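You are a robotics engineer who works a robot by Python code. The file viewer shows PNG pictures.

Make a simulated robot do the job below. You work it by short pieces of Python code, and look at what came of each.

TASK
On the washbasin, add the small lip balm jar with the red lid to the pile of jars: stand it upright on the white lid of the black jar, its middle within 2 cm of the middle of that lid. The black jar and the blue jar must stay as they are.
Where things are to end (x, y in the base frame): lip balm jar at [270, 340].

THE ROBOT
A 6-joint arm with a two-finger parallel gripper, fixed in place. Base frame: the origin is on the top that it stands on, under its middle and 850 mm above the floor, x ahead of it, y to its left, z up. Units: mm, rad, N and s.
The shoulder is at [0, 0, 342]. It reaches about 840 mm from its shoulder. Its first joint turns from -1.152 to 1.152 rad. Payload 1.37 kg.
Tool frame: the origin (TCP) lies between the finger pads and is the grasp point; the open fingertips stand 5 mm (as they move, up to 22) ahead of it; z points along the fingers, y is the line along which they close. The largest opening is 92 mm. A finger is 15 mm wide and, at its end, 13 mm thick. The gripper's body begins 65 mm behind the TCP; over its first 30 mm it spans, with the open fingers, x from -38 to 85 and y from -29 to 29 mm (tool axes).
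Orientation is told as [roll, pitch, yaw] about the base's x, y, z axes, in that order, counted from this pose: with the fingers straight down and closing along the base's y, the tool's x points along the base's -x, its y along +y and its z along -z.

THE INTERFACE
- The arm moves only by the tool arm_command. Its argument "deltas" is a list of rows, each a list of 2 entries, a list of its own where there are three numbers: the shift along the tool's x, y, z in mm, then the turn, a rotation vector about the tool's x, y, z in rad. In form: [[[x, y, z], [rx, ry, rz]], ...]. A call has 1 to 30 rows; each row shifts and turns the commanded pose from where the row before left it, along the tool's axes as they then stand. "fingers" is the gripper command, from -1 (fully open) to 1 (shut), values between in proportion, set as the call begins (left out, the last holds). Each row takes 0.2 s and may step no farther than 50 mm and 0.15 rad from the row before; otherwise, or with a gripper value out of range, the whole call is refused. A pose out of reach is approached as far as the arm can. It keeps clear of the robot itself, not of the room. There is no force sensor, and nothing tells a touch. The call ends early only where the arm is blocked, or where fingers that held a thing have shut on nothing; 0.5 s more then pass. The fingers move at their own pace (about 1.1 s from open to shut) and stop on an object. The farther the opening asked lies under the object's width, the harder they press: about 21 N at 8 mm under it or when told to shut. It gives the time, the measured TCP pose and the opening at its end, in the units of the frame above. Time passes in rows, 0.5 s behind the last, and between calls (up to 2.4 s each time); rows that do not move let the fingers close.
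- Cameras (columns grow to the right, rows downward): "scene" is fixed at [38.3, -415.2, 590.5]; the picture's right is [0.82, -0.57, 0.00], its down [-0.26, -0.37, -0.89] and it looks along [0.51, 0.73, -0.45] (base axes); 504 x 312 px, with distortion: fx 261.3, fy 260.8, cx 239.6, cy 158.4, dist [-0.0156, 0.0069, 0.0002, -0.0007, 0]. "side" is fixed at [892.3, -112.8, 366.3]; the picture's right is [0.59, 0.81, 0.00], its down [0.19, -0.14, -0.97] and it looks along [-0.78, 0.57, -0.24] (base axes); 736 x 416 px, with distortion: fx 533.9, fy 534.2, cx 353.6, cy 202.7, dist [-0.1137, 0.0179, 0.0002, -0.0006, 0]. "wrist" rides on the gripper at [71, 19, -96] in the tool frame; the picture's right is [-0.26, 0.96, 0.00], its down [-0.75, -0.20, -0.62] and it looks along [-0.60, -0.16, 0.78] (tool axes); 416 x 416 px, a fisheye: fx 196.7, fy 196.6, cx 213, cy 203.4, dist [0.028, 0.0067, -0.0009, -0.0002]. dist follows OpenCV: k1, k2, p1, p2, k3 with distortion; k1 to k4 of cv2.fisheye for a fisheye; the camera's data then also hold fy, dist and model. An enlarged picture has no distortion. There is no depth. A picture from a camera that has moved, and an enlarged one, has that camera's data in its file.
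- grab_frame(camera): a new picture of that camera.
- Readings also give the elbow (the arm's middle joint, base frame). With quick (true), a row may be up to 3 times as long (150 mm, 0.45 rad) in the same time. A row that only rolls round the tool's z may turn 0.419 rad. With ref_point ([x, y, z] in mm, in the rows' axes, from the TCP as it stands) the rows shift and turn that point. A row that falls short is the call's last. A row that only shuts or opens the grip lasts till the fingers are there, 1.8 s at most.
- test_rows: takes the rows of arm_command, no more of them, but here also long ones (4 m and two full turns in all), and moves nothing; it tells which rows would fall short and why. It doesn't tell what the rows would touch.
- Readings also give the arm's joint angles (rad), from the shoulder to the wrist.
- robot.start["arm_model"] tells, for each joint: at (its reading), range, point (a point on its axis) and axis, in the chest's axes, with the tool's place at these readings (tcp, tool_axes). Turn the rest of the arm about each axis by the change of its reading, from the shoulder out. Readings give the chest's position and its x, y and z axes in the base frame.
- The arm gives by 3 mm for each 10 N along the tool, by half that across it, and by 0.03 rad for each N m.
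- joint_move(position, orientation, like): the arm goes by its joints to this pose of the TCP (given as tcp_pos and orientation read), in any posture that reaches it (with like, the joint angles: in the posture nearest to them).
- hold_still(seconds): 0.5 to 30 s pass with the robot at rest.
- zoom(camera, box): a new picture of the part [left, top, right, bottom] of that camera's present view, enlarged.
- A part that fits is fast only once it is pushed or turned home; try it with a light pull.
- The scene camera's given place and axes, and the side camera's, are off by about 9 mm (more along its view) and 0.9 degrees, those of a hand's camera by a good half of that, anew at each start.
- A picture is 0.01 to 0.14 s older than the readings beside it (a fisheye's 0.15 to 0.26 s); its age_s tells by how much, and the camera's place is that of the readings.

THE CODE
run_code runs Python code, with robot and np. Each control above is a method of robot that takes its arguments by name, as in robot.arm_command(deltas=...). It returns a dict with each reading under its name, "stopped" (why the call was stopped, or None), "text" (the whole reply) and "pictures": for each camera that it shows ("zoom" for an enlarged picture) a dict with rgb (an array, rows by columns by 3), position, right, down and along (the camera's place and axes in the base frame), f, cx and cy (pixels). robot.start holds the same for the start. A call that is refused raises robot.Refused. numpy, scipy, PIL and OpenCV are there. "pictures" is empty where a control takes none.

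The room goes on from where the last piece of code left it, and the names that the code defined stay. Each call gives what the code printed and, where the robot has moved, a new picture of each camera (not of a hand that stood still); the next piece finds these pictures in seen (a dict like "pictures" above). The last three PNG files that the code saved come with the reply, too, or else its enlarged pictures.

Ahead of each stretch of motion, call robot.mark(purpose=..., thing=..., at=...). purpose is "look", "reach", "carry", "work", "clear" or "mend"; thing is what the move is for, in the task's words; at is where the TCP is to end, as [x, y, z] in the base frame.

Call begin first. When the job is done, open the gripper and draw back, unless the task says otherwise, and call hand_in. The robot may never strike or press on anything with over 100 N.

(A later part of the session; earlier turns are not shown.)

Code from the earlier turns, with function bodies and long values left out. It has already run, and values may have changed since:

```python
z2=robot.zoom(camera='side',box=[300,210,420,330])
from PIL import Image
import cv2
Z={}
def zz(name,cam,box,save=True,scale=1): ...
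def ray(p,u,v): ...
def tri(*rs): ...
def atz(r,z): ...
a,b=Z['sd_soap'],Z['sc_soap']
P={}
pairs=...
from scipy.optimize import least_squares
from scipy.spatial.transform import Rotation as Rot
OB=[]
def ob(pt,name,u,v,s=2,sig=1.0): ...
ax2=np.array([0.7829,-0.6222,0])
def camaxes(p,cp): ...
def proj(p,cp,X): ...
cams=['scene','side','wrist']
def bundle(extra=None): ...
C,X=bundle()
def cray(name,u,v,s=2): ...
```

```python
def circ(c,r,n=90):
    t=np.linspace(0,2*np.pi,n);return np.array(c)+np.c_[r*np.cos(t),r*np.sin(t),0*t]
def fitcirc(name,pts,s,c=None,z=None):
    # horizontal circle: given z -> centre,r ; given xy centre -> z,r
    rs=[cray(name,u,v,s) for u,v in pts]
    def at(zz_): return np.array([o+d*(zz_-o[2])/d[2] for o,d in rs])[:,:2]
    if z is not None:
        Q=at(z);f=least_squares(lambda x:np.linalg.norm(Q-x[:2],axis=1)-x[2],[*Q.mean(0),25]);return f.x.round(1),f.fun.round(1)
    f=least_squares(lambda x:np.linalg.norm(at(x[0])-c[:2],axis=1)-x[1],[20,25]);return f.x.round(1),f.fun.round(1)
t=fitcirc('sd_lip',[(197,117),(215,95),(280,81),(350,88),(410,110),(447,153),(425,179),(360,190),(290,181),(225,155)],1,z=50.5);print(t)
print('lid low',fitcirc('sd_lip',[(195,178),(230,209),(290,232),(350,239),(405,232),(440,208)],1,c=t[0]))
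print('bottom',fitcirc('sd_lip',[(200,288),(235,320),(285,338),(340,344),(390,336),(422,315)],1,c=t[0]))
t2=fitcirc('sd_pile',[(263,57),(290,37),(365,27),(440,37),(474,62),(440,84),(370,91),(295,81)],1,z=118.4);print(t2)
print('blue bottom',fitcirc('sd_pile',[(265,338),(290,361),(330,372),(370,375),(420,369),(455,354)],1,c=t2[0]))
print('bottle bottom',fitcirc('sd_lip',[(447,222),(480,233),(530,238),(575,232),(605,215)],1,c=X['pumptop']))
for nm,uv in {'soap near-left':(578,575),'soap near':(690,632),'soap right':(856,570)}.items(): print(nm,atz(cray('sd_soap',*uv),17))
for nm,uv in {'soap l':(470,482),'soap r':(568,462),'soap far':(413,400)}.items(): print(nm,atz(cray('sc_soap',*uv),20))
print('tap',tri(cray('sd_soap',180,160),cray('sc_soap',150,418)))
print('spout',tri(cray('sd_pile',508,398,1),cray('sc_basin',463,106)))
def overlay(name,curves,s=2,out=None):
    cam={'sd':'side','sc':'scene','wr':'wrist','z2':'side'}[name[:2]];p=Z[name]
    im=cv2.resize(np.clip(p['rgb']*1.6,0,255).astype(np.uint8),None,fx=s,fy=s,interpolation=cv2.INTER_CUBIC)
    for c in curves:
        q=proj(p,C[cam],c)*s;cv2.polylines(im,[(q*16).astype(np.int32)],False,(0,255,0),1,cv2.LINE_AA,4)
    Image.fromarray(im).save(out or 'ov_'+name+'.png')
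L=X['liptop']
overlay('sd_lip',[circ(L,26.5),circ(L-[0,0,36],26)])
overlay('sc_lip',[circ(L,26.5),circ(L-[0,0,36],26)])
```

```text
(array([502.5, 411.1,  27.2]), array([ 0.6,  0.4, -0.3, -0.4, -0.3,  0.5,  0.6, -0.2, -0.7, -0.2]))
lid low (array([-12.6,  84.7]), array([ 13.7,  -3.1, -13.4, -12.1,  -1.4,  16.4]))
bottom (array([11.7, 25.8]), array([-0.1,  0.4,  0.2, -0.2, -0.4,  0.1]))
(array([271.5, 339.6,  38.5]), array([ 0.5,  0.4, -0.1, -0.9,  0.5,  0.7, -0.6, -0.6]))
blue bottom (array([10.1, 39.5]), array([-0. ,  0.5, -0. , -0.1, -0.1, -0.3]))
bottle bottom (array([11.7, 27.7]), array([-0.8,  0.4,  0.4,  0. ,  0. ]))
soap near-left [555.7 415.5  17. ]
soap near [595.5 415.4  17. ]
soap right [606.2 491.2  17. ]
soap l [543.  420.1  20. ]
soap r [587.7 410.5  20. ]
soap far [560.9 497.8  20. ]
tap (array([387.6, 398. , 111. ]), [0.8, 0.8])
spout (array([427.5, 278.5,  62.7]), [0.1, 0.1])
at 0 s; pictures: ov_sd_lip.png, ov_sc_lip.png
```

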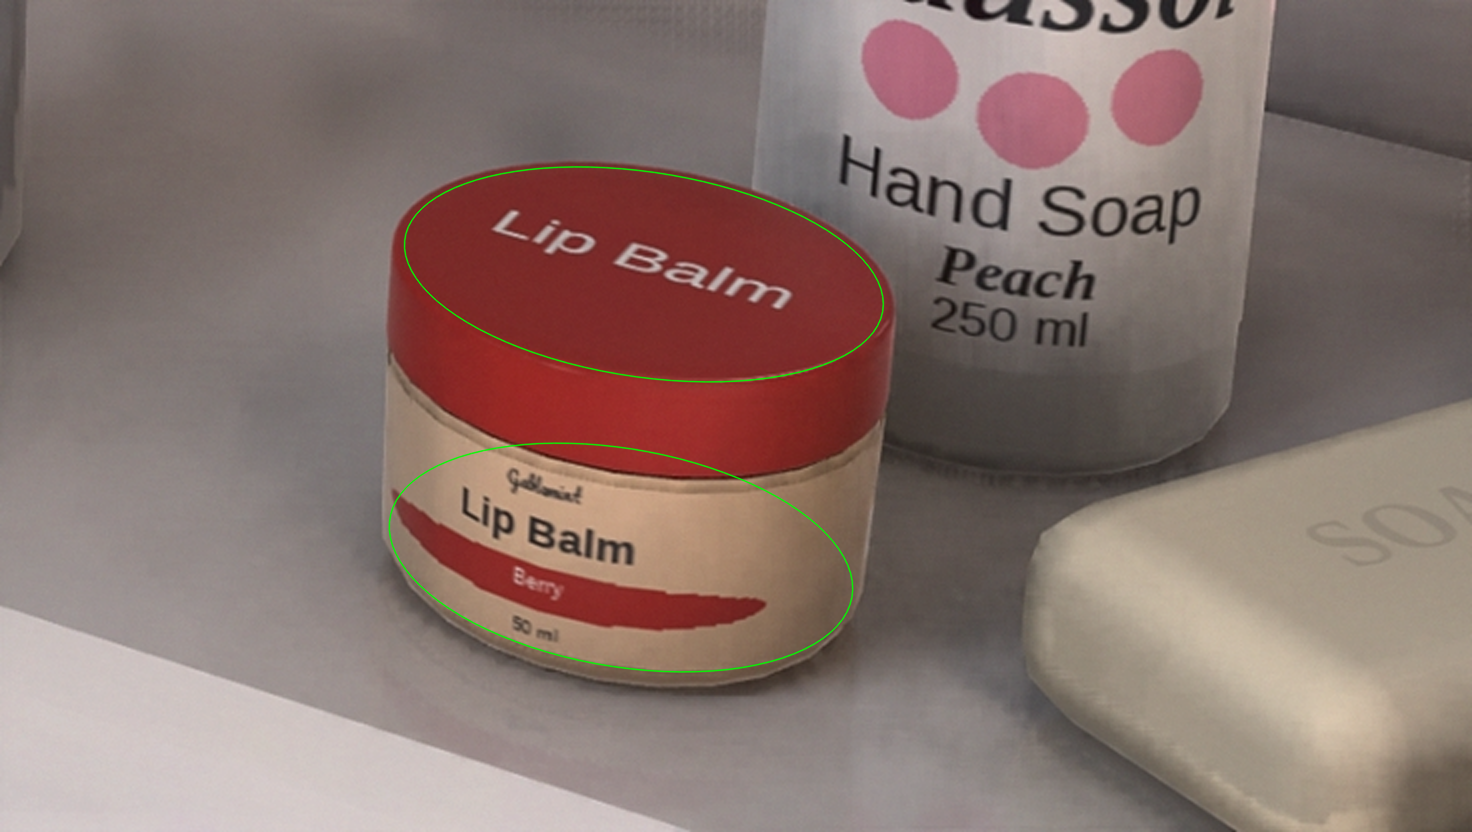

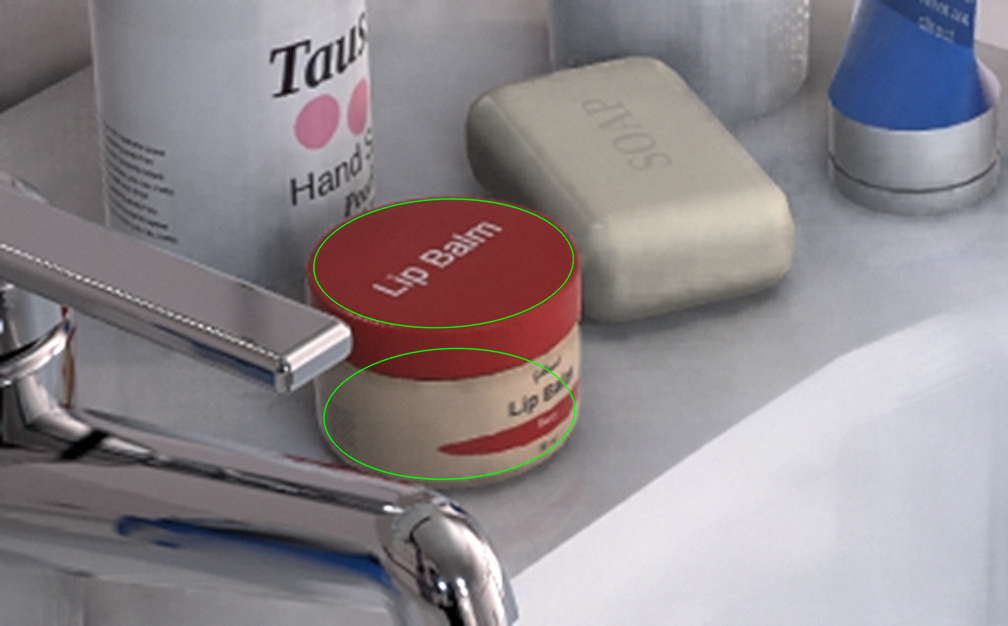

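```python
AM=robot.start['arm_model'];CH=np.array([-0.1,-0.4,341.4])
def fk(q):
    R=np.eye(3);t=np.zeros(3);pts=[];axs=[]
    for i in range(7):
        p=np.array(AM['point'][i]);a=np.array(AM['axis'][i])
        pts.append(R@p+t+CH);axs.append(R@a)
        Ri=Rot.from_rotvec(a*(q[i]-AM['at'][i])).as_matrix()
        t=t+R@(p-Ri@p);R=R@Ri
    return R@np.array(AM['tcp'])+t+CH,R@np.array(AM['tool_axes']).T,np.array(pts),np.array(axs)
def ik(p,R,q0):
    idx=[0,1,3,4,5,6]
    def f(x):
        q=np.zeros(7);q[idx]=x;P_,R_,_,_=fk(q)
        return np.r_[P_-p,200*Rot.from_matrix(R_.T@R).as_rotvec()]
    s=least_squares(f,np.array(q0)[idx]);q=np.zeros(7);q[idx]=s.x;return q,s.cost
R0=np.diag([-1.,1,-1])
def Rof(o): return Rot.from_euler('xyz',o).as_matrix()@R0
def Rtool(az,tilt):
    a,t=np.radians([az,tilt]);h=np.array([np.cos(a),np.sin(a),0]);up=np.array([0,0,1.])
    z=h*np.sin(t)-up*np.cos(t);x=h*np.cos(t)+up*np.sin(t)
    return np.c_[x,np.cross(z,x),z]
def hand(w):
    lat=w/2-9;ax=np.sqrt(50**2-lat**2);tip=5+ax-33.6
    S_=[]
    for s in(-1,1):
        for z in np.linspace(tip-4,tip-40,7):
            for x in(-3.5,3.5):
                for y in (4,9): S_.append(('finger',[x,s*(w/2+y),z],4.5))
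        S_.append(('knuckle',[0,s*(w/2+9),tip-42],11))
    for x in(-18,0,15):
        for y in(-12,12): S_.append(('body',[x,y,-84],21))
    for z in(-90,-105):
        for y in(-8,8): S_.append(('box',[-30,y,z],16))
    S_+=[('cam',[80,21,-108],26),('brk',[45,12,-112],14),('cable',[78,20,-135],8),('l6',[0,0,-115],32),('l6',[0,0,-148],42),('wr',[0,0,-194],48)]
    return S_
nW=np.array([-0.3326,0.9431,0]);dW=nW@X['gap1']
def seg(p,a,b):
    a=np.array(a,float);b=np.array(b,float);t=np.clip((p-a)@(b-a)/((b-a)@(b-a)),0,1);return np.linalg.norm(p-a-t*(b-a))
def cyl(p,c,r,z1): 
    a=np.hypot(p[0]-c[0],p[1]-c[1])-r;b=p[2]-z1
    return np.hypot(max(a,0),max(b,0))+min(max(a,b),0)
SOAP=dict(c=np.array([576,455,24.5]),a=np.radians(-10),h=np.array([27,43,13.5]),r=8)
def soap(p):
    q=np.abs(Rot.from_euler('z',-SOAP['a']).apply(p-SOAP['c']))-(SOAP['h']-SOAP['r']);return np.linalg.norm(np.maximum(q,0))-SOAP['r']
def cab(p):
    a=dW-nW@p;b=341-p[2];return np.hypot(max(a,0),max(b,0))+min(max(a,b),0)
OBS={'cab':cab,'soap':soap,'bottle':lambda p:cyl(p,(496,489),29,120),'pump':lambda p:min(seg(p,(496,489,147),(523,456,144))-6,cyl(p,(496,489),14,153)),
'tap':lambda p:min(cyl(p,(388,398),25,113),seg(p,(390,392,104),(417,311,105))-10,seg(p,(390,392,55),(427,280,73))-15),
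'pile':lambda p:cyl(p,(272,339),42,118.5),'tubes':lambda p:min(seg(p,(645,416,20),(645,416,150))-10,seg(p,(575,493,181),(610,510,100))-12),'deck':lambda p:p[2]-11}
def spheres(p,R,w,q=None):
    S_=[(n,p+R@np.array(c),r) for n,c,r in hand(w)]
    if q is not None:
        _,_,pts,axs=fk(q)
        for t in np.linspace(0.2,1,5): S_.append(('fore',pts[5]+(pts[4]-pts[5])*t,55))
        S_.append(('elbow',pts[3],70))
    return S_
def clear(p,R,w,q=None,extra=()):
    S_=spheres(p,R,w,q)+list(extra)
    return {k:min((round(float(f(c)-r)),n) for n,c,r in S_) for k,f in OBS.items()}
G=np.array([502.7,410.7,39.]);D=np.array([272.5,338.5,146.5])
for az in(50,60,70,80):
    for tl in(30,35,40):
        R=Rtool(az,tl);q,c=ik(G,R,[-.6,.8,0,1.2,0,.6,2.5]);print(az,tl,q.round(2),clear(G,R,72,q))
for az in(60,75,90):
    R=Rtool(az,35);q,c=ik(D+[0,0,20],R,[-.8,.3,0,2,0,.4,2.5]);print('place',az,q.round(2),clear(D+[0,0,20],R,72,q))
Rs=Rof(robot.start['orientation']);p0=np.array(robot.start['tcp_pos'])
def sphcurves(S_,name):
    o=np.array(Z[name]['position']);out=[];t=np.linspace(0,2*np.pi,30)
    for n,c,r in S_:
        d=c-o;d/=np.linalg.norm(d);u=np.cross(d,[0,0,1]);u/=np.linalg.norm(u);v=np.cross(d,u)
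        out.append(c+r*(np.outer(np.cos(t),u)+np.outer(np.sin(t),v)))
    return out
zz('sc_all','scene',[60,0,200,135],save=False)
overlay('sc_all',sphcurves(spheres(p0,Rs,92,AM['at']),'sc_all'),s=3)
def soapc(dz,ins):
    h=SOAP['h']-ins;return Rot.from_euler('z',SOAP['a']).apply([[-h[0],-h[1],dz],[h[0],-h[1],dz],[h[0],h[1],dz],[-h[0],h[1],dz],[-h[0],-h[1],dz]])+SOAP['c']
overlay('sc_lip',[soapc(0,0),soapc(13.5,8)]);overlay('sd_soap',[soapc(0,0),soapc(13.5,8)])
```

```text
50 30 [-0.65  1.3   0.    1.16  0.58  0.2   2.38] {'cab': (49, 'fore'), 'soap': (23, 'finger'), 'bottle': (16, 'finger'), 'pump': (23, 'cam'), 'tap': (17, 'box'), 'pile': (105, 'fore'), 'tubes': (58, 'cam'), 'deck': (14, 'finger')}
50 35 [-0.65  1.29  0.    1.23 -1.7  -0.13  4.66] {'cab': (54, 'fore'), 'soap': (22, 'finger'), 'bottle': (15, 'finger'), 'pump': (30, 'finger'), 'tap': (11, 'box'), 'pile': (94, 'wr'), 'tubes': (70, 'cam'), 'deck': (14, 'finger')}
50 40 [-0.64  1.29  0.    1.29 -0.86 -0.2   3.81] {'cab': (59, 'fore'), 'soap': (22, 'finger'), 'bottle': (15, 'finger'), 'pump': (30, 'finger'), 'tap': (5, 'l6'), 'pile': (82, 'wr'), 'tubes': (81, 'cam'), 'deck': (14, 'finger')}
60 30 [-0.62  1.32  0.    1.12  0.77  0.3   2.02] {'cab': (61, 'fore'), 'soap': (16, 'finger'), 'bottle': (23, 'finger'), 'pump': (20, 'cam'), 'tap': (24, 'box'), 'pile': (115, 'fore'), 'tubes': (55, 'cam'), 'deck': (14, 'finger')}
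60 35 [-0.61  1.31  0.    1.19 -1.86 -0.25  4.65] {'cab': (68, 'fore'), 'soap': (15, 'finger'), 'bottle': (23, 'finger'), 'pump': (28, 'cam'), 'tap': (18, 'box'), 'pile': (107, 'fore'), 'tubes': (66, 'cam'), 'deck': (14, 'finger')}
60 40 [-0.6   1.31  0.    1.25 -1.35 -0.29  4.14] {'cab': (74, 'fore'), 'soap': (15, 'finger'), 'bottle': (22, 'finger'), 'pump': (37, 'finger'), 'tap': (11, 'l6'), 'pile': (99, 'fore'), 'tubes': (78, 'cam'), 'deck': (14, 'finger')}
70 30 [-0.6   1.34  0.    1.06  0.8   0.42  1.83] {'cab': (72, 'fore'), 'soap': (9, 'finger'), 'bottle': (30, 'finger'), 'pump': (16, 'cam'), 'tap': (33, 'box'), 'pile': (125, 'fore'), 'tubes': (51, 'cam'), 'deck': (14, 'finger')}
70 35 [-0.58  1.33  0.    1.13  1.13  0.39  1.49] {'cab': (80, 'fore'), 'soap': (8, 'finger'), 'bottle': (30, 'finger'), 'pump': (25, 'cam'), 'tap': (28, 'box'), 'pile': (120, 'fore'), 'tubes': (63, 'cam'), 'deck': (14, 'finger')}
70 40 [-0.57  1.33  0.    1.18 -1.67 -0.4   4.29] {'cab': (89, 'fore'), 'soap': (8, 'finger'), 'bottle': (29, 'finger'), 'pump': (35, 'cam'), 'tap': (20, 'l6'), 'pile': (114, 'fore'), 'tubes': (74, 'cam'), 'deck': (14, 'finger')}
80 30 [-0.58  1.37  0.    0.98  0.77  0.55  1.71] {'cab': (81, 'fore'), 'soap': (1, 'finger'), 'bottle': (37, 'finger'), 'pump': (12, 'cam'), 'tap': (32, 'knuckle'), 'pile': (137, 'fore'), 'tubes': (49, 'cam'), 'deck': (14, 'finger')}
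80 35 [-0.56  1.36  0.    1.03  1.    0.53  1.47] {'cab': (91, 'fore'), 'soap': (1, 'finger'), 'bottle': (37, 'finger'), 'pump': (22, 'cam'), 'tap': (32, 'knuckle'), 'pile': (133, 'fore'), 'tubes': (59, 'cam'), 'deck': (14, 'finger')}
80 40 [-0.54  1.37  0.    1.08  1.24  0.54  1.23] {'cab': (101, 'fore'), 'soap': (1, 'finger'), 'bottle': (37, 'finger'), 'pump': (32, 'cam'), 'tap': (31, 'knuckle'), 'pile': (130, 'fore'), 'tubes': (70, 'cam'), 'deck': (14, 'finger')}
place 60 [-0.84  0.69  0.    2.3  -0.27 -0.46  3.21] {'cab': (23, 'cam'), 'soap': (275, 'finger'), 'bottle': (215, 'finger'), 'pump': (227, 'finger'), 'tap': (88, 'finger'), 'pile': (34, 'finger'), 'tubes': (294, 'finger'), 'deck': (141, 'finger')}
place 75 [-0.76  0.7   0.    2.26 -0.74 -0.46  3.36] {'cab': (21, 'cam'), 'soap': (269, 'finger'), 'bottle': (206, 'finger'), 'pump': (217, 'finger'), 'tap': (80, 'finger'), 'pile': (34, 'finger'), 'tubes': (286, 'finger'), 'deck': (141, 'finger')}
place 90 [-0.7   0.72  0.    2.18  1.92  0.49  0.4 ] {'cab': (18, 'cam'), 'soap': (266, 'finger'), 'bottle': (199, 'finger'), 'pump': (210, 'finger'), 'tap': (74, 'finger'), 'pile': (34, 'finger'), 'tubes': (280, 'finger'), 'deck': (141, 'finger')}
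sc_all (313, 504, 3) 598.3 504.3 366.3
at 0 s; pictures: ov_sc_all.png, ov_sc_lip.png, ov_sd_soap.png
```

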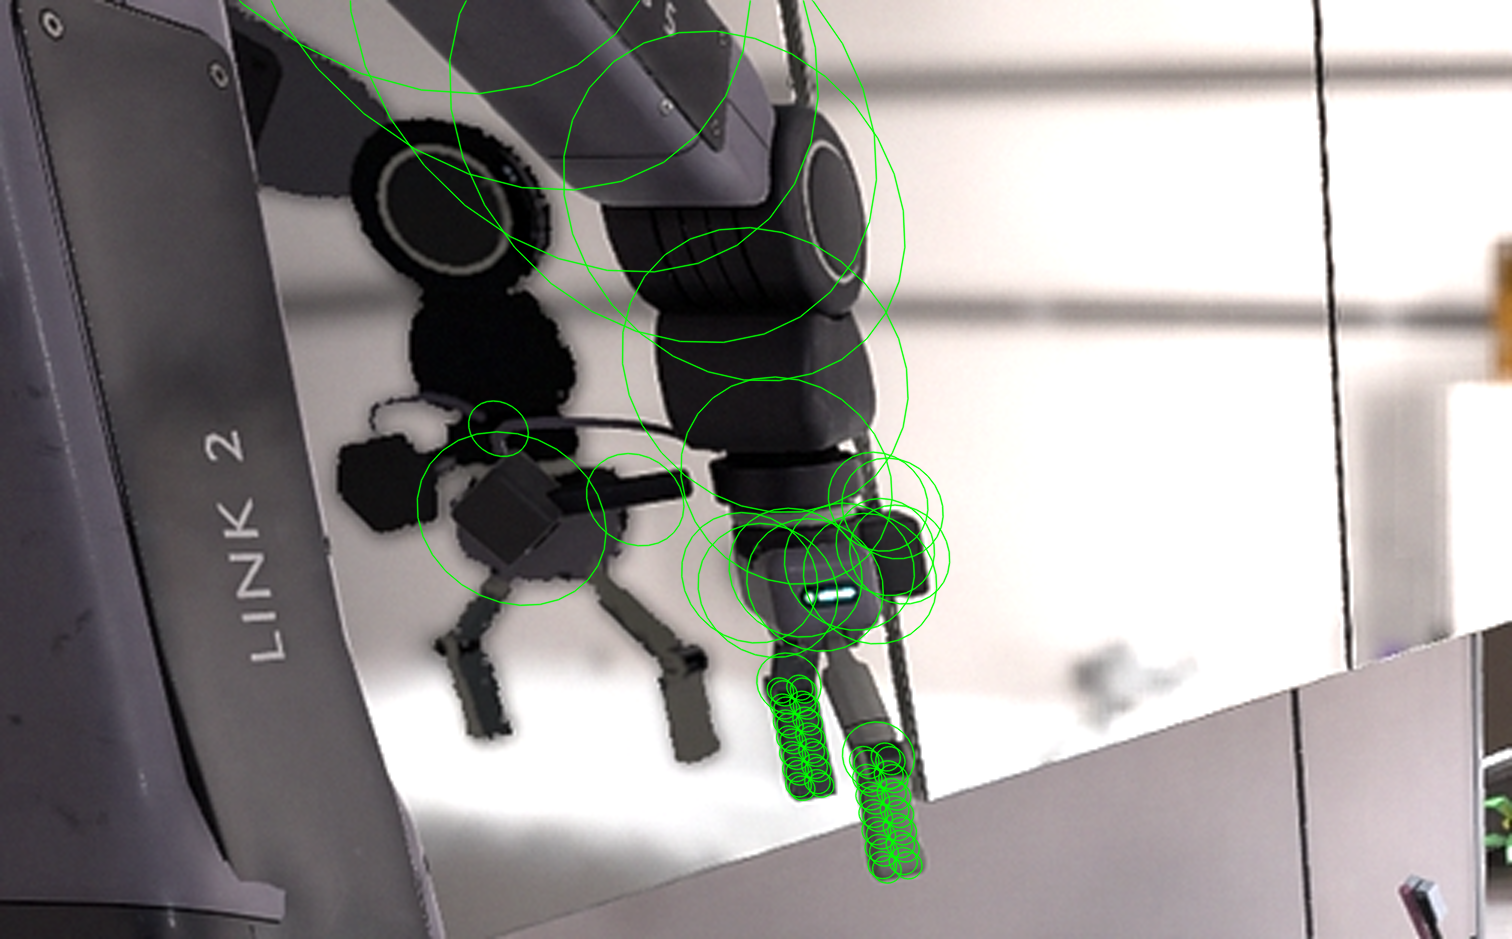

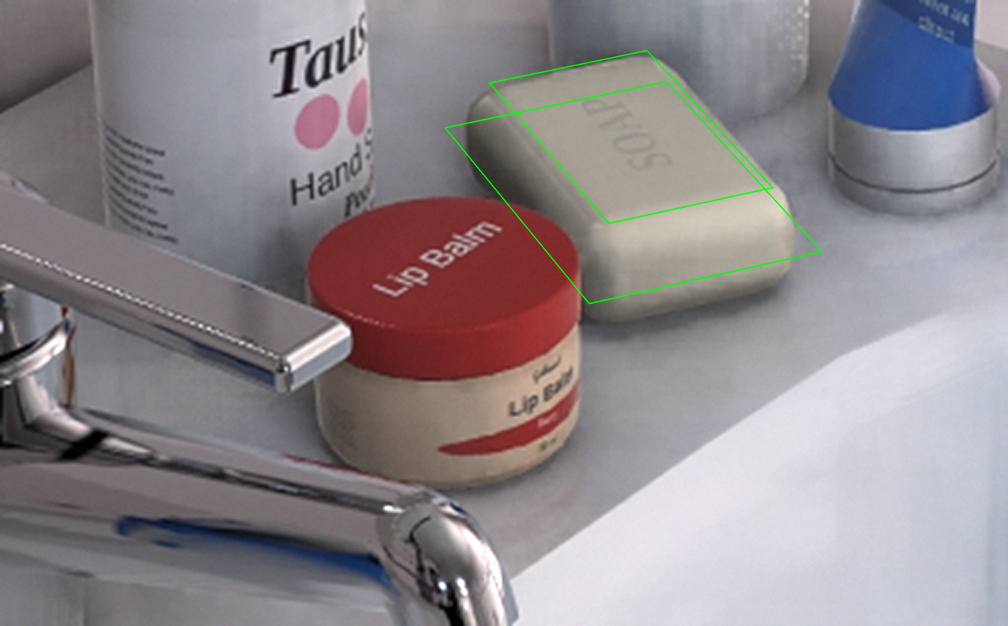

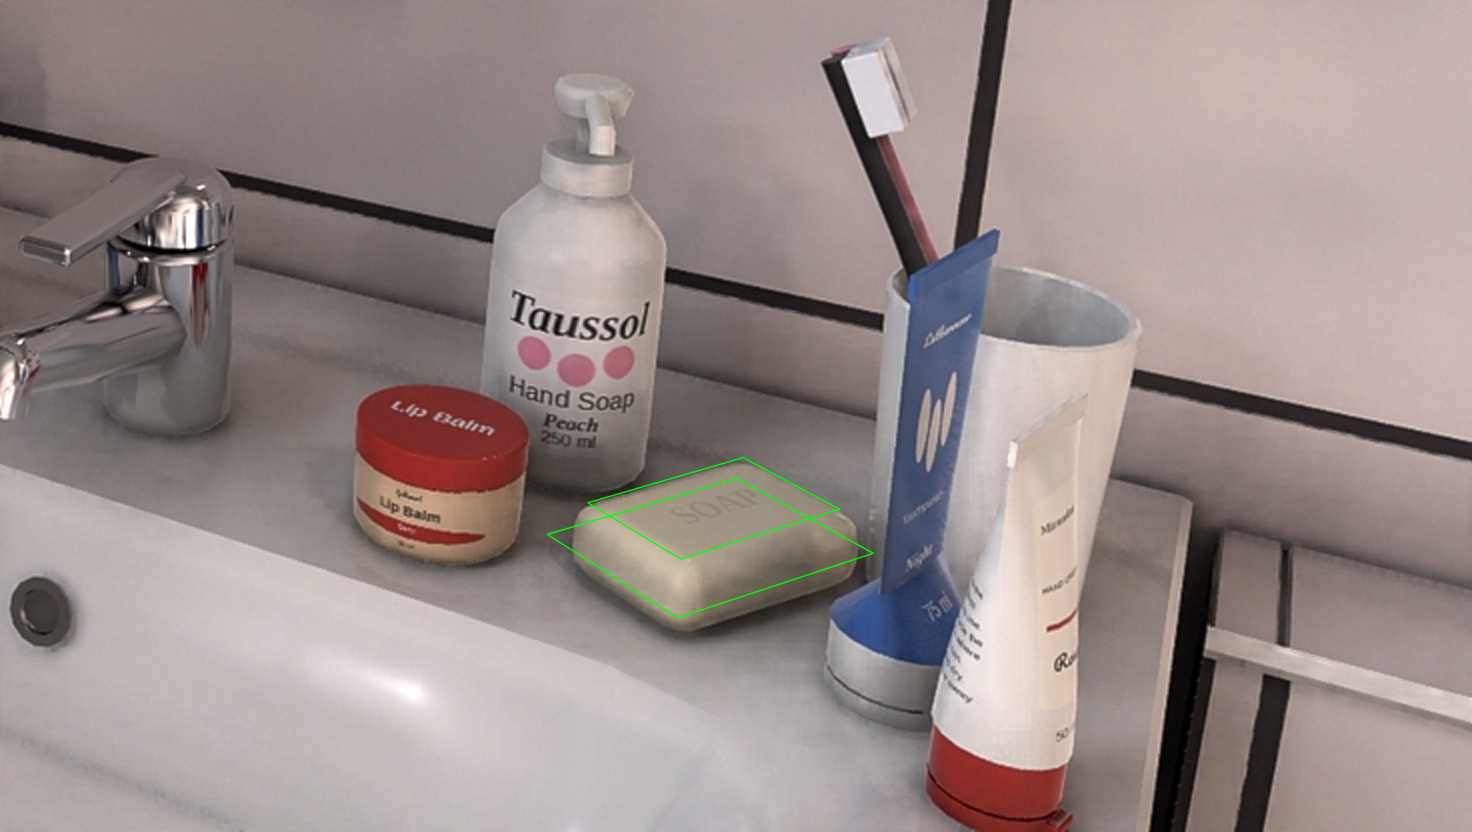

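```python
from scipy.spatial.transform import Slerp
from math import comb
def bez(P_,n,ease=None):
    P_=np.array(P_,float);m=len(P_)-1;t=np.linspace(0,1,400)
    c=sum(comb(m,i)*np.outer(t**i*(1-t)**(m-i),P_[i]) for i in range(m+1))
    s=np.r_[0,np.cumsum(np.linalg.norm(np.diff(c,axis=0),axis=1))];s/=s[-1]
    w=np.ones(n) if ease is None else np.array(ease,float)
    u=np.cumsum(w)/w.sum()
    return np.c_[[np.interp(u,s,c[:,k]) for k in range(3)]].T,u
def ez(n,a=(.45,.8),b=(.8,.55,.3)): return list(a)+[1]*(n-len(a)-len(b))+list(b)
def rows_of(p,R,poses):
    out=[]
    for p1,R1 in poses:
        out.append([(R.T@(p1-p)).round(3).tolist(),Rot.from_matrix(R.T@R1).as_rotvec().round(5).tolist()]);p,R=p1,R1
    return out
def audit(p,R,q,poses,w,jar=False):
    rw_=rows_of(p,R,poses)
    for (p1,R1),r in zip(poses,rw_):
        q,c=ik(p1,R1,q)
        ex=[('jar',c_,1) for c_ in circ(p1-[0,0,28],28,16)] if jar else ()
        cl=clear(p1,R1,w,q,ex);lo=sorted((v,k) for k,v in cl.items())[:3]
        print(p1.round(0),round(np.linalg.norm(r[0])),round(np.linalg.norm(r[1]),3),q[[0,1,3,4,5,6]].round(2),[(k,*v) for v,k in lo])
    return q
TILT=31;RG=Rtool(65,TILT)
PRE=G+np.array([-5,-27,62])
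n=17
pts,u=bez([p0,[300,190,350],[490,300,260],PRE],n,ez(n))
w=np.array(ez(n,(.6,),(.8,.4)));ur=np.cumsum(w)/w.sum()
sl=Slerp([0,1],Rot.from_matrix([Rs,RG]))
poses1=[(p,sl(min(t,1)).as_matrix()) for p,t in zip(pts,ur)]
q1=audit(p0,Rs,AM['at'],poses1,72)
print(robot.test_rows(deltas=rows_of(p0,Rs,poses1))['text'])
pts,u=bez([PRE,G+[0,-8,25],G],4);q2=audit(PRE,RG,q1,[(p,RG) for p in pts],72)
print('carry')
n=14
H=D+[0,0,16]
pts,u=bez([G,G+[0,-5,80],[520,370,215],[400,340,190],[310,325,190],H],n,ez(n))
poses2=[(p,Rtool(65+30*t,TILT)) for p,t in zip(pts,u)]
q3=audit(G,RG,q2,poses2,55,True)
```

```text
[200. 230. 374.] 15 0.078 [-0.84  0.06  2.09  0.03  0.98  0.9 ] [('cab', 19, 'cam'), ('pile', 247, 'finger'), ('tap', 314, 'finger')]
[225. 226. 367.] 26 0.13 [-0.75  0.1   2.08  0.08  0.95  0.9 ] [('cab', 28, 'cam'), ('pile', 239, 'finger'), ('tap', 297, 'finger')]
[255. 225. 356.] 32 0.13 [-0.66  0.16  2.04  0.13  0.92  0.91] [('cab', 37, 'cam'), ('pile', 229, 'finger'), ('tap', 273, 'finger')]
[285. 228. 344.] 32 0.13 [-0.6   0.24  1.98  0.18  0.89  0.93] [('cab', 43, 'cam'), ('pile', 219, 'finger'), ('tap', 247, 'finger')]
[313. 234. 330.] 32 0.13 [-0.55  0.32  1.92  0.24  0.86  0.97] [('cab', 46, 'cam'), ('pile', 209, 'finger'), ('tap', 223, 'finger')]
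[341. 243. 315.] 32 0.13 [-0.52  0.4   1.86  0.29  0.84  1.03] [('cab', 48, 'cam'), ('pile', 198, 'finger'), ('tap', 200, 'finger')]
[366. 254. 299.] 32 0.13 [-0.5   0.48  1.8   0.34  0.81  1.09] [('cab', 49, 'cam'), ('tap', 179, 'finger'), ('pile', 181, 'finger')]
[391. 266. 282.] 32 0.13 [-0.49  0.56  1.73  0.4   0.78  1.16] [('cab', 49, 'cam'), ('tap', 160, 'finger'), ('pile', 164, 'finger')]
[413. 279. 263.] 32 0.13 [-0.48  0.64  1.66  0.45  0.75  1.23] [('cab', 47, 'cam'), ('tap', 141, 'finger'), ('pile', 149, 'finger')]
[434. 294. 243.] 32 0.13 [-0.48  0.72  1.6   0.5   0.71  1.31] [('cab', 45, 'cam'), ('tap', 113, 'finger'), ('pile', 137, 'finger')]
[452. 309. 221.] 32 0.13 [-0.49  0.79  1.53  0.56  0.66  1.4 ] [('cab', 43, 'cam'), ('tap', 87, 'finger'), ('pile', 128, 'finger')]
[468. 325. 198.] 32 0.13 [-0.5   0.87  1.47  0.61  0.62  1.48] [('cab', 40, 'cam'), ('tap', 64, 'finger'), ('pump', 120, 'finger')]
[481. 342. 173.] 32 0.13 [-0.51  0.95  1.41  0.67  0.56  1.56] [('cab', 45, 'cam'), ('tap', 47, 'finger'), ('pump', 101, 'finger')]
[490. 358. 147.] 32 0.13 [-0.53  1.02  1.36  0.73  0.5   1.64] [('tap', 40, 'finger'), ('cab', 57, 'cam'), ('pump', 87, 'finger')]
[495. 371. 125.] 26 0.13 [-0.55  1.08  1.33  0.8   0.44  1.71] [('tap', 37, 'finger'), ('cab', 72, 'cam'), ('bottle', 73, 'finger')]
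[497. 379. 110.] 18 0.104 [-0.56  1.12  1.32  0.87  0.38  1.75] [('tap', 33, 'knuckle'), ('bottle', 60, 'finger'), ('pump', 75, 'finger')]
[498. 384. 101.] 10 0.052 [-0.57  1.14  1.31  0.91  0.36  1.77] [('tap', 29, 'knuckle'), ('bottle', 53, 'finger'), ('pump', 68, 'finger')]
every row is in reach
[500. 391.  86.] 17 0.0 [-0.58  1.18  1.26  0.9   0.35  1.79] [('tap', 29, 'knuckle'), ('bottle', 46, 'finger'), ('soap', 54, 'finger')]
[501. 398.  71.] 17 0.0 [-0.59  1.23  1.21  0.89  0.35  1.81] [('tap', 30, 'knuckle'), ('soap', 38, 'finger'), ('bottle', 39, 'finger')]
[502. 405.  55.] 17 0.0 [-0.6   1.28  1.16  0.88  0.35  1.82] [('soap', 23, 'finger'), ('tap', 30, 'box'), ('deck', 30, 'finger')]
[503. 411.  39.] 17 0.0 [-0.61  1.32  1.11  0.87  0.35  1.84] [('soap', 12, 'finger'), ('deck', 14, 'finger'), ('pump', 19, 'cam')]
carry
[503. 410.  52.] 13 0.02 [-0.6   1.29  1.13  0.85  0.37  1.84] [('deck', 12, 'jar'), ('soap', 13, 'finger'), ('bottle', 22, 'jar')]
[503. 406.  76.] 24 0.035 [-0.59  1.24  1.16  0.83  0.4   1.83] [('soap', 21, 'jar'), ('bottle', 25, 'jar'), ('deck', 36, 'jar')]
[502. 400. 105.] 30 0.044 [-0.58  1.17  1.2   0.81  0.45  1.81] [('bottle', 32, 'jar'), ('tap', 41, 'knuckle'), ('soap', 45, 'jar')]
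[495. 390. 133.] 30 0.044 [-0.56  1.1   1.27  0.8   0.49  1.76] [('bottle', 41, 'jar'), ('tap', 44, 'finger'), ('pump', 52, 'jar')]
[481. 379. 156.] 30 0.044 [-0.55  1.01  1.36  0.83  0.5   1.69] [('tap', 41, 'finger'), ('cab', 43, 'cam'), ('bottle', 54, 'jar')]
[460. 368. 173.] 30 0.044 [-0.55  0.93  1.48  0.89  0.5   1.58] [('cab', 34, 'cam'), ('tap', 40, 'jar'), ('bottle', 73, 'jar')]
[434. 358. 182.] 30 0.044 [-0.56  0.87  1.6   0.97  0.49  1.46] [('cab', 29, 'cam'), ('tap', 39, 'jar'), ('bottle', 94, 'jar')]
[405. 349. 186.] 30 0.044 [-0.57  0.81  1.72  1.06  0.48  1.32] [('cab', 25, 'cam'), ('tap', 43, 'jar'), ('pile', 74, 'finger')]
[376. 342. 187.] 30 0.044 [-0.58  0.77  1.83  1.17  0.46  1.18] [('cab', 21, 'cam'), ('tap', 43, 'jar'), ('pile', 52, 'jar')]
[347. 337. 185.] 30 0.044 [-0.61  0.73  1.93  1.29  0.45  1.02] [('cab', 17, 'cam'), ('pile', 38, 'jar'), ('tap', 47, 'jar')]
[318. 335. 180.] 30 0.044 [-0.63  0.71  2.02  1.42  0.44  0.86] [('cab', 13, 'cam'), ('pile', 32, 'jar'), ('tap', 56, 'jar')]
[295. 335. 173.] 24 0.035 [-0.66  0.71  2.08  1.54  0.43  0.73] [('cab', 13, 'cam'), ('pile', 26, 'jar'), ('tap', 68, 'finger')]
[280. 336. 167.] 16 0.024 [-0.69  0.71  2.12  1.62  0.43  0.63] [('cab', 16, 'cam'), ('pile', 20, 'jar'), ('tap', 72, 'finger')]
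[272. 338. 162.] 9 0.013 [-0.71  0.72  2.13  1.67  0.44  0.58] [('pile', 15, 'jar'), ('cab', 19, 'cam'), ('tap', 74, 'finger')]
at 0 s; pictures: scene, wrist, side
```

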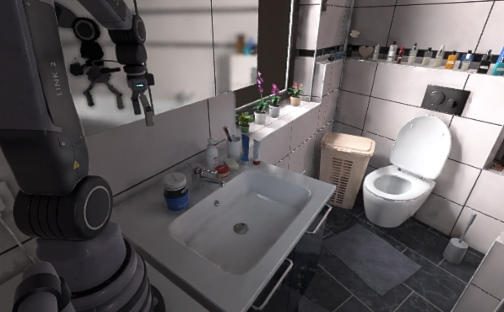

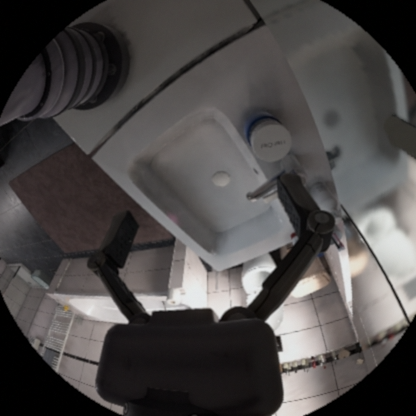

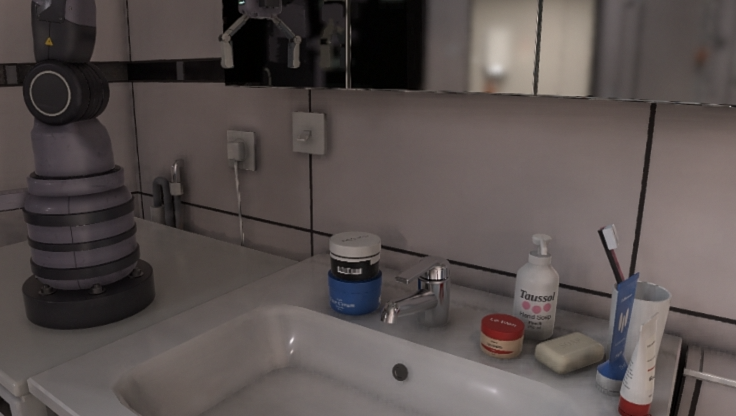

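```python
robot.mark(purpose='reach',thing='lip balm jar',at=G.tolist())
r=robot.arm_command(deltas=rows_of(p0,Rs,poses1),fingers=-0.57)
print(r['text'])
cur=(PRE.copy(),RG.copy())
print(PRE,Rot.from_matrix(RG.T@Rof(r['orientation'])).as_rotvec())
```

```text
time: 3.8
tcp_pos: [496.8, 384.1, 100.8]
orientation: [0.0, 0.538, -2.005]
grip_width: 72.1
joint angles: [-0.572, 1.138, 0.0, 1.311, 0.906, 0.354, 1.77]
elbow: [285.5, 181.7, 466.6]
joints allow a turn about the tool's z of: [1.222, -4.712]
chest position: [-0.3, -0.1, 342.7]
chest axes: [[1.0, 0.0, 0.0], [0.0, 1.0, 0.0], [0.0, 0.0, 1.0]]
[497.7 383.7 101. ] [ 0.00109355 -0.00305207 -0.00182627]
at 4 s; pictures: scene, wrist, side
```

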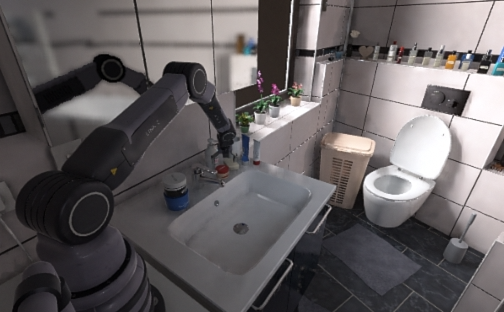

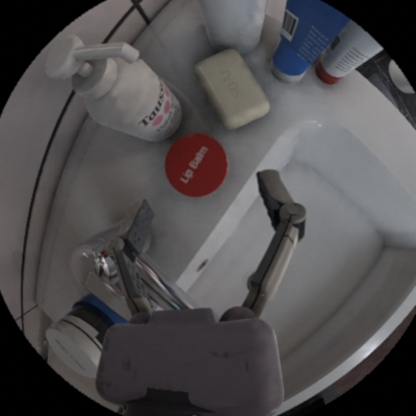

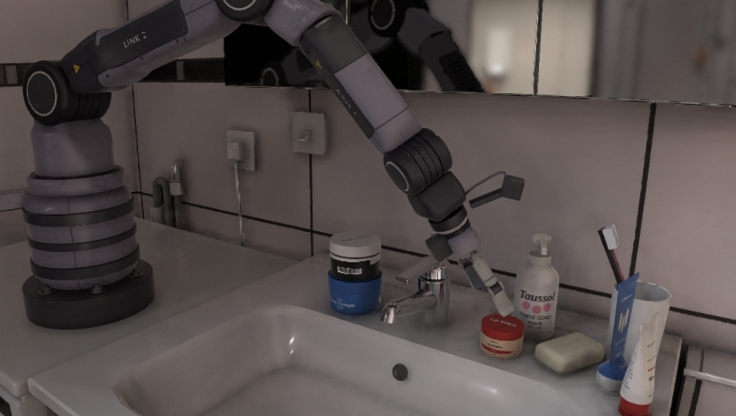

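```python
zz('wr_lip','wrist',[120,95,290,265],save=False)
zz('sd_pre','side',[400,160,600,370],save=False)
zz('sc_pre','scene',[195,115,265,185],save=False)
p=Z['wr_lip'];im=p['rgb'].astype(int)
m=((im[...,0]>1.7*im[...,1])&(im[...,0]>45)).astype(np.uint8)
cs,_=cv2.findContours(m,cv2.RETR_EXTERNAL,cv2.CHAIN_APPROX_NONE);c=max(cs,key=cv2.contourArea)[:,0,:]
for z in (45,50):
    f=fitcirc('wr_lip',c[::8],1,z=z);print(z,f[0],np.abs(f[1]).max())
pm=np.array(r['tcp_pos']);Rm=Rof(r['orientation'])
def fingerbox(p,R,w):
    lat=w/2-9;tip=5+np.sqrt(50**2-lat**2)-33.6;out=[]
    for s in(-1,1):
        out.append(p+np.array([[-7.5,s*w/2,tip-35],[-7.5,s*w/2,tip],[7.5,s*w/2,tip],[7.5,s*w/2,tip-35]])@R.T)
    return out
cv=[circ(L,27.7)]+fingerbox(pm,Rm,72)
overlay('wr_lip',cv);overlay('sd_pre',cv);overlay('sc_pre',cv,s=3)
```

```text
wr_lip (416, 416, 3) 407.4 230.2 271.3
sd_pre (416, 736, 3) 1021.8 78.6 83.8
sc_pre (313, 504, 3) 1164.9 294.6 193.8
45 [501.1 417.9  28.2] 1.4
50 [501.8 417.   27.4] 1.4
at 4 s; pictures: ov_wr_lip.png, ov_sd_pre.png, ov_sc_pre.png
```

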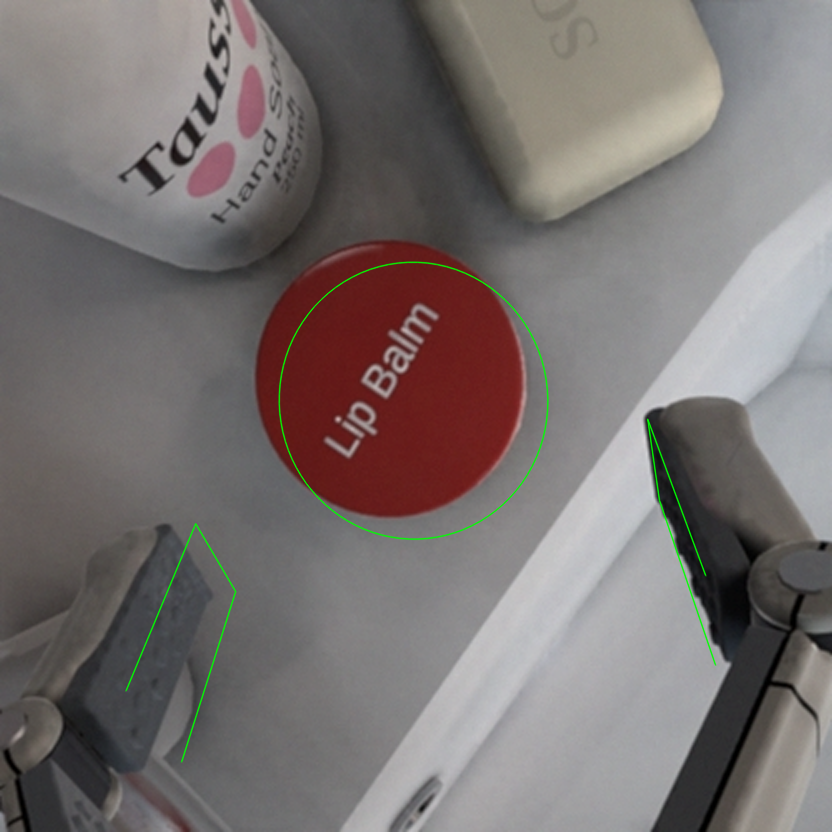

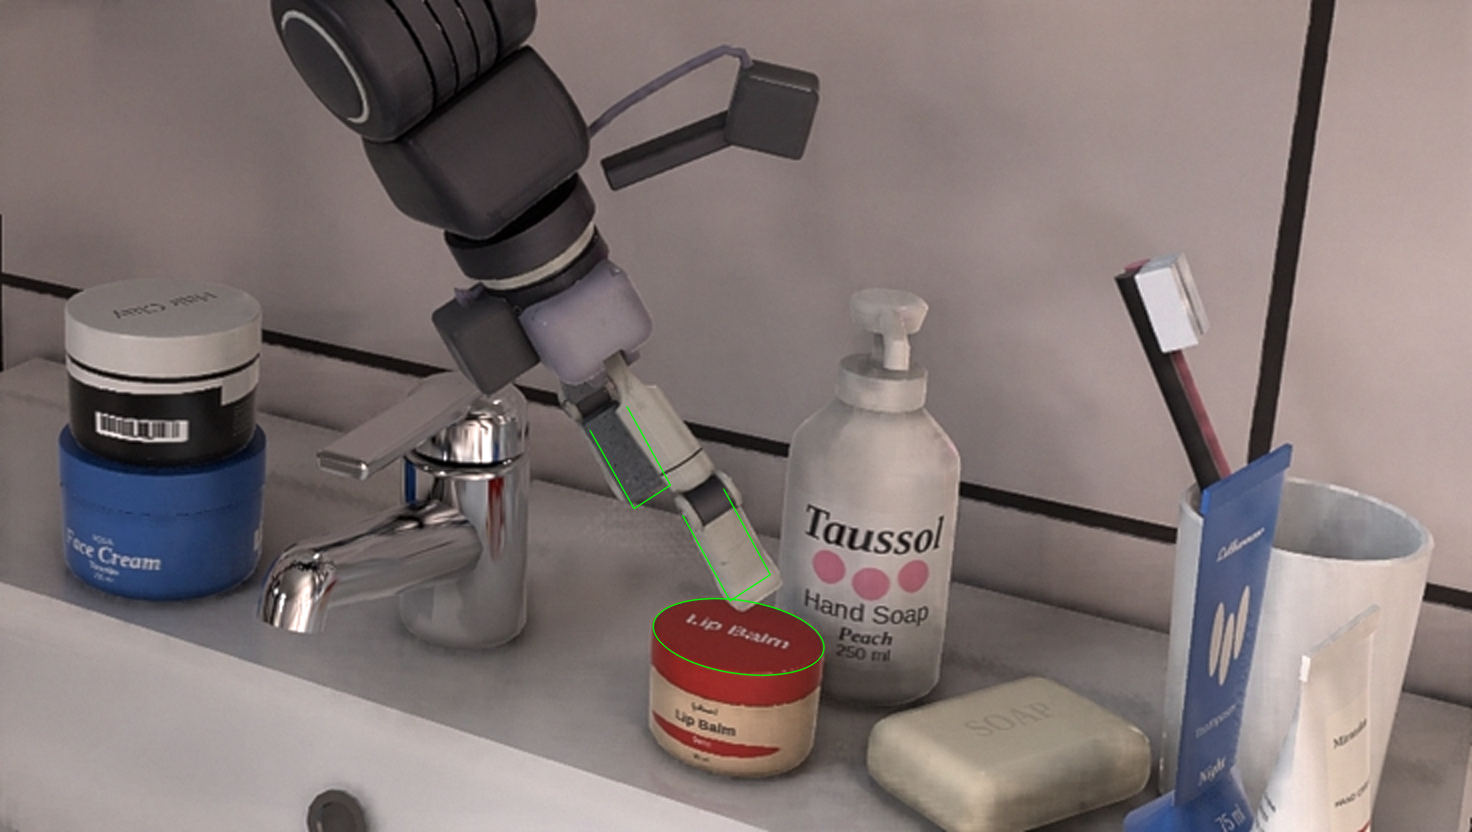

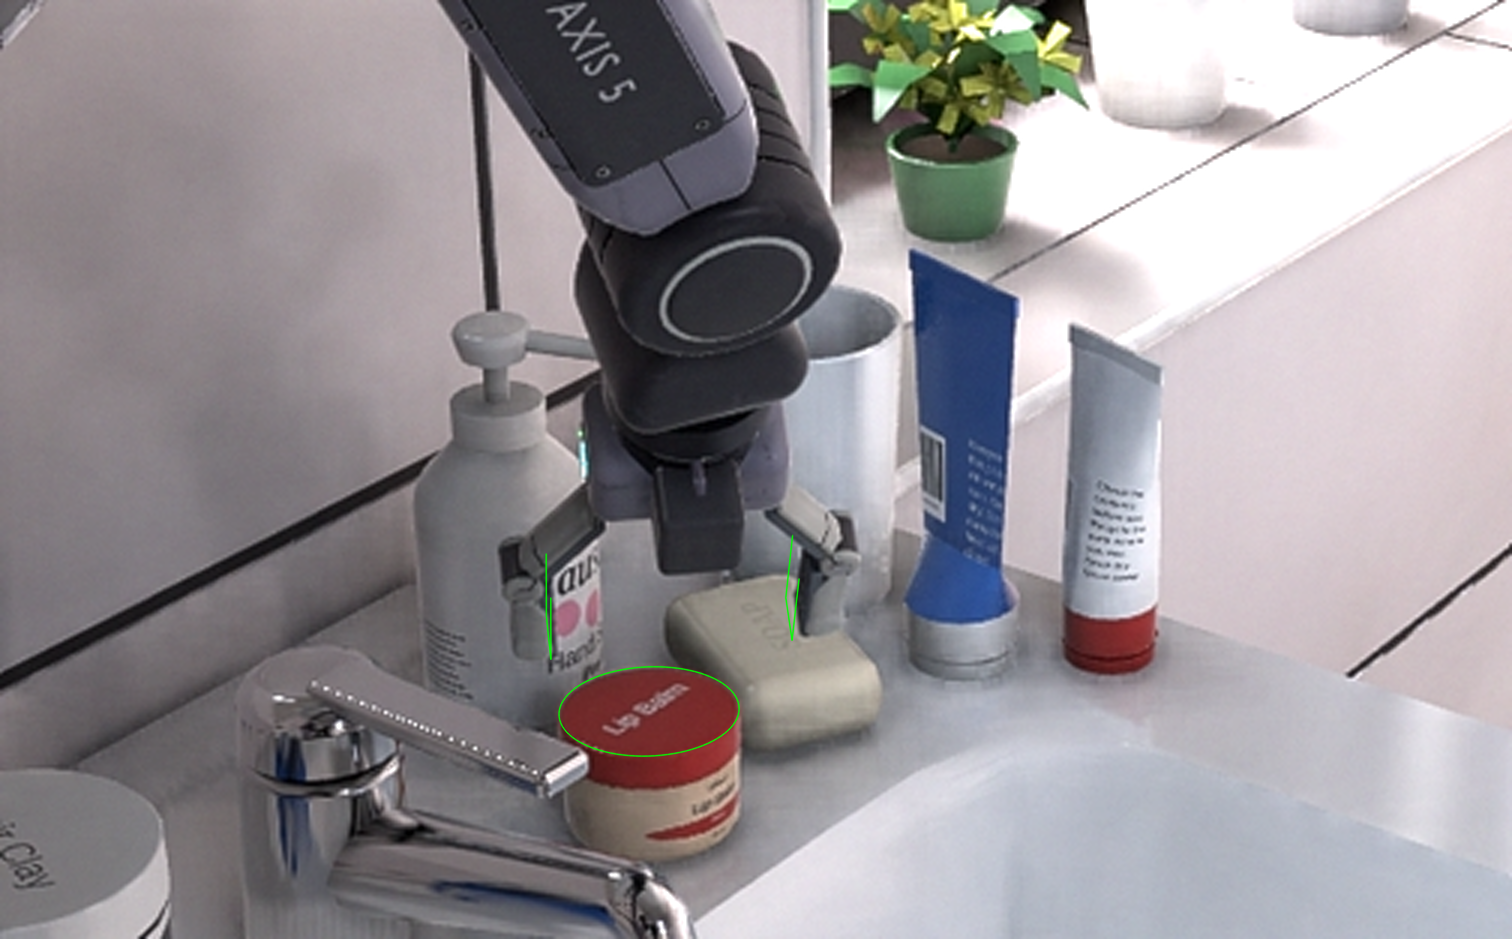

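```python
ob('liptop','wr_lip',391,378,sig=3)
ob('La','wr_lip',167,524,sig=6);ob('Lb','wr_lip',213,596,sig=6);ob('Ra','wr_lip',645,413,sig=6);ob('Rb','wr_lip',657,500,sig=8)
ob('La','sd_pre',667,485,sig=1.5);ob('Lb','sd_pre',632,506,sig=1.5)
ob('Lb','sc_pre',553,660,3,sig=1.2);ob('Rb','sc_pre',799,637,3,sig=1.2)
ob('over','wr_lip',417,808,sig=8)
pm1,Rm1=pm.copy(),Rm.copy()
def extra(C,X):
    out=[];zs=[]
    for k,(x,y) in {'La':(7.5,-36.3),'Lb':(-7.5,-36.3),'Ra':(7.5,36.3),'Rb':(-7.5,36.3)}.items():
        q=Rm1.T@(X[k]-pm1);out+=[(q[0]-x)/.6,(q[1]-y)/.6];zs.append(q[2])
    out+=list((np.array(zs)-np.mean(zs))/.4)+[(np.mean(zs)-13.5)/1.5]
    return out
C,X=bundle(extra)
L=X['liptop'];print(fitcirc('wr_lip',c[::8],1,z=L[2]-1)[0],Rm1.T@(X['La']-pm1))
for uv in[(520,212),(545,222),(620,185)]: print('soap',atz(cray('wr_lip',*uv),25))
cv=[circ(L,27.7)]+fingerbox(pm,Rm,72)
overlay('wr_lip',cv)
```

```text
cost 20.484591065216318 115
scene [-3.   1.6 10.9] [-0.52 -0.62 -0.04]
side [-0.4 -0.6 -9. ] [-0.35 -0.25 -0.45]
wrist [ 5.1 -2.3  6.8] [ 0.53  0.38 -0.12]
La [469.3 411.2  93.7] [0.6 0.7 1.1]
Lb [464.  399.5  86.1] [0.5 0.7 1.1]
Ra [535.3 380.6  93.7] [0.6 0.7 1.1]
Rb [529.9 368.9  86.1] [0.6 0.7 1.1]
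brush [575.7 495.5 181.3] [2.1 3.7 2.2]
cream_l [687.6 396.  125.9] [1.2 2.1 1.7]
cream_r [684.9 442.3 124.9] [1.3 2.3 1.7]
drain [454.7 203.1 -94.7] [3.2 2.2 4.9]
fm [187.2 182.4 372.7] [1.1 1.  0.9]
fp [187.1 287.  372.7] [1.1 1.1 0.9]
gap1 [245.6 346.  343.5] [1.1 1.3 0.9]
gap2 [504.8 438.3 343.6] [1.2 1.7 1. ]
lever_l [410.5 305.4 107.4] [1.  1.1 1.3]
lever_r [426.3 311.5 108.3] [1.  1.1 1.3]
liptop [503.8 414.2  49.5] [0.7 0.9 1.5]
nozzle [523.4 458.9 141.8] [1.2 1.9 1.5]
over [415.9 314.2 -30.5] [1.  1.1 1.7]
pile [274.5 338.7 118.4] [0.8 1.  1.2]
pumptop [496.5 491.7 152.4] [1.2 2.  1.5]
sh [ 38.3 -31.1 341.5] [1.7 1.4 1.1]
soapc [576.8 459.4  37. ] [2.1 3.6 2.8]
tube_l [646.5 419.4 150.4] [1.2 2.1 1.6]
tube_r [643.  474.5 149.9] [1.3 2.3 1.6]
wj [210.7 215.9 571.6] [1.5 2.  1.2]
[502.8 414.8  26.9] [  7.59821814 -36.33393303  12.77334793]
soap [545.6 428.9  25. ]
soap [548.6 423.8  25. ]
soap [565.5 419.6  25. ]
at 4 s; pictures: ov_wr_lip.png
```

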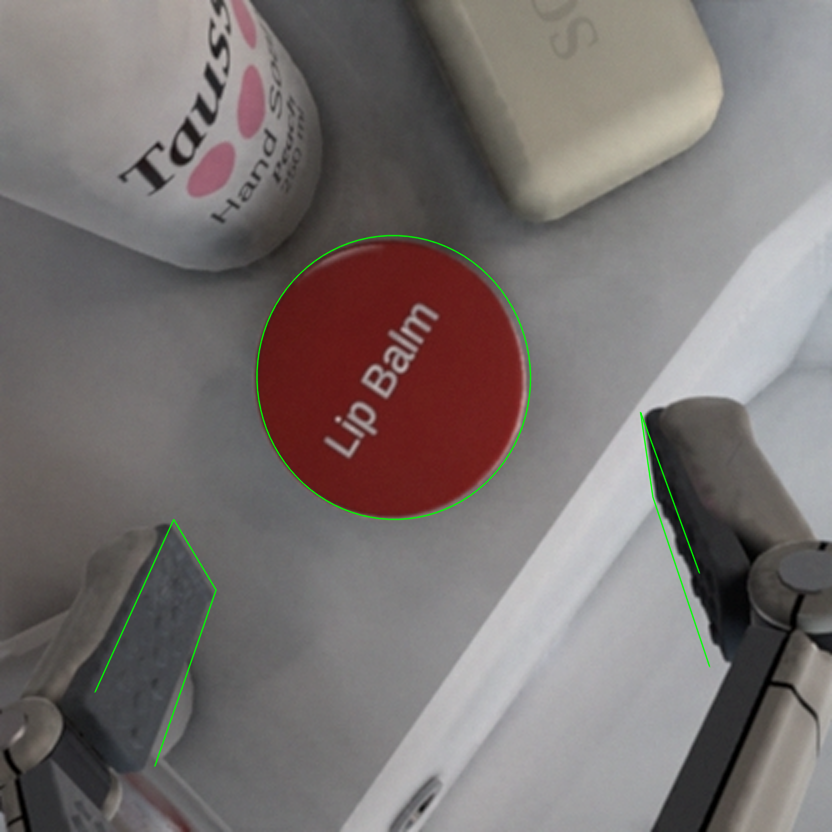

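```python
G=np.array([503.8,413.8,38.])
robot.mark(purpose='reach',thing='lip balm jar',at=G.tolist())
pts,u=bez([PRE,G+[0,-8,25],G],5,[.8,1,1,.7,.35])
poses=[(p,RG) for p in pts]
r=robot.arm_command(deltas=rows_of(*cur,poses));cur=poses[-1]
print(r['text'])
if r['stopped'] is None and np.linalg.norm(np.array(r['tcp_pos'])-G)<2.5:
    r=robot.arm_command(deltas=[[[0,0,0],[0,0,0]]],fingers=1)
    print(r['text'])
rg=r
zz('sd_g','side',[420,230,580,380],scale=2)
zz('wr_g','wrist',[110,120,300,310],scale=2)
zz('sc_g','scene',[200,150,255,186],scale=2)
```

```text
time: 5.3
tcp_pos: [503.6, 415.6, 39.3]
orientation: [0.002, 0.54, -2.0]
grip_width: 72.1
joint angles: [-0.614, 1.335, 0.0, 1.082, 0.826, 0.354, 1.883]
elbow: [290.5, 203.0, 395.0]
joints allow a turn about the tool's z of: [1.047, -4.887]
chest position: [-0.3, -0.1, 342.7]
chest axes: [[1.0, 0.0, 0.0], [0.0, 1.0, 0.0], [0.0, 0.0, 1.0]]
time: 6.4
tcp_pos: [503.7, 415.5, 39.4]
orientation: [0.002, 0.539, -2.002]
grip_width: 54.8
joint angles: [-0.613, 1.335, 0.0, 1.082, 0.827, 0.356, 1.885]
elbow: [290.5, 203.0, 395.0]
joints allow a turn about the tool's z of: [1.047, -4.887]
chest position: [-0.3, -0.1, 342.7]
chest axes: [[1.0, 0.0, 0.0], [0.0, 1.0, 0.0], [0.0, 0.0, 1.0]]
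sd_g (416, 736, 3) 1423.6 -33.4 -73.1
wr_g (416, 416, 3) 359.5 228.4 178.2
sc_g (313, 504, 3) 2266.6 356.7 72.7
at 6 s; pictures: scene, wrist, side, sd_g.png, wr_g.png, sc_g.png
```

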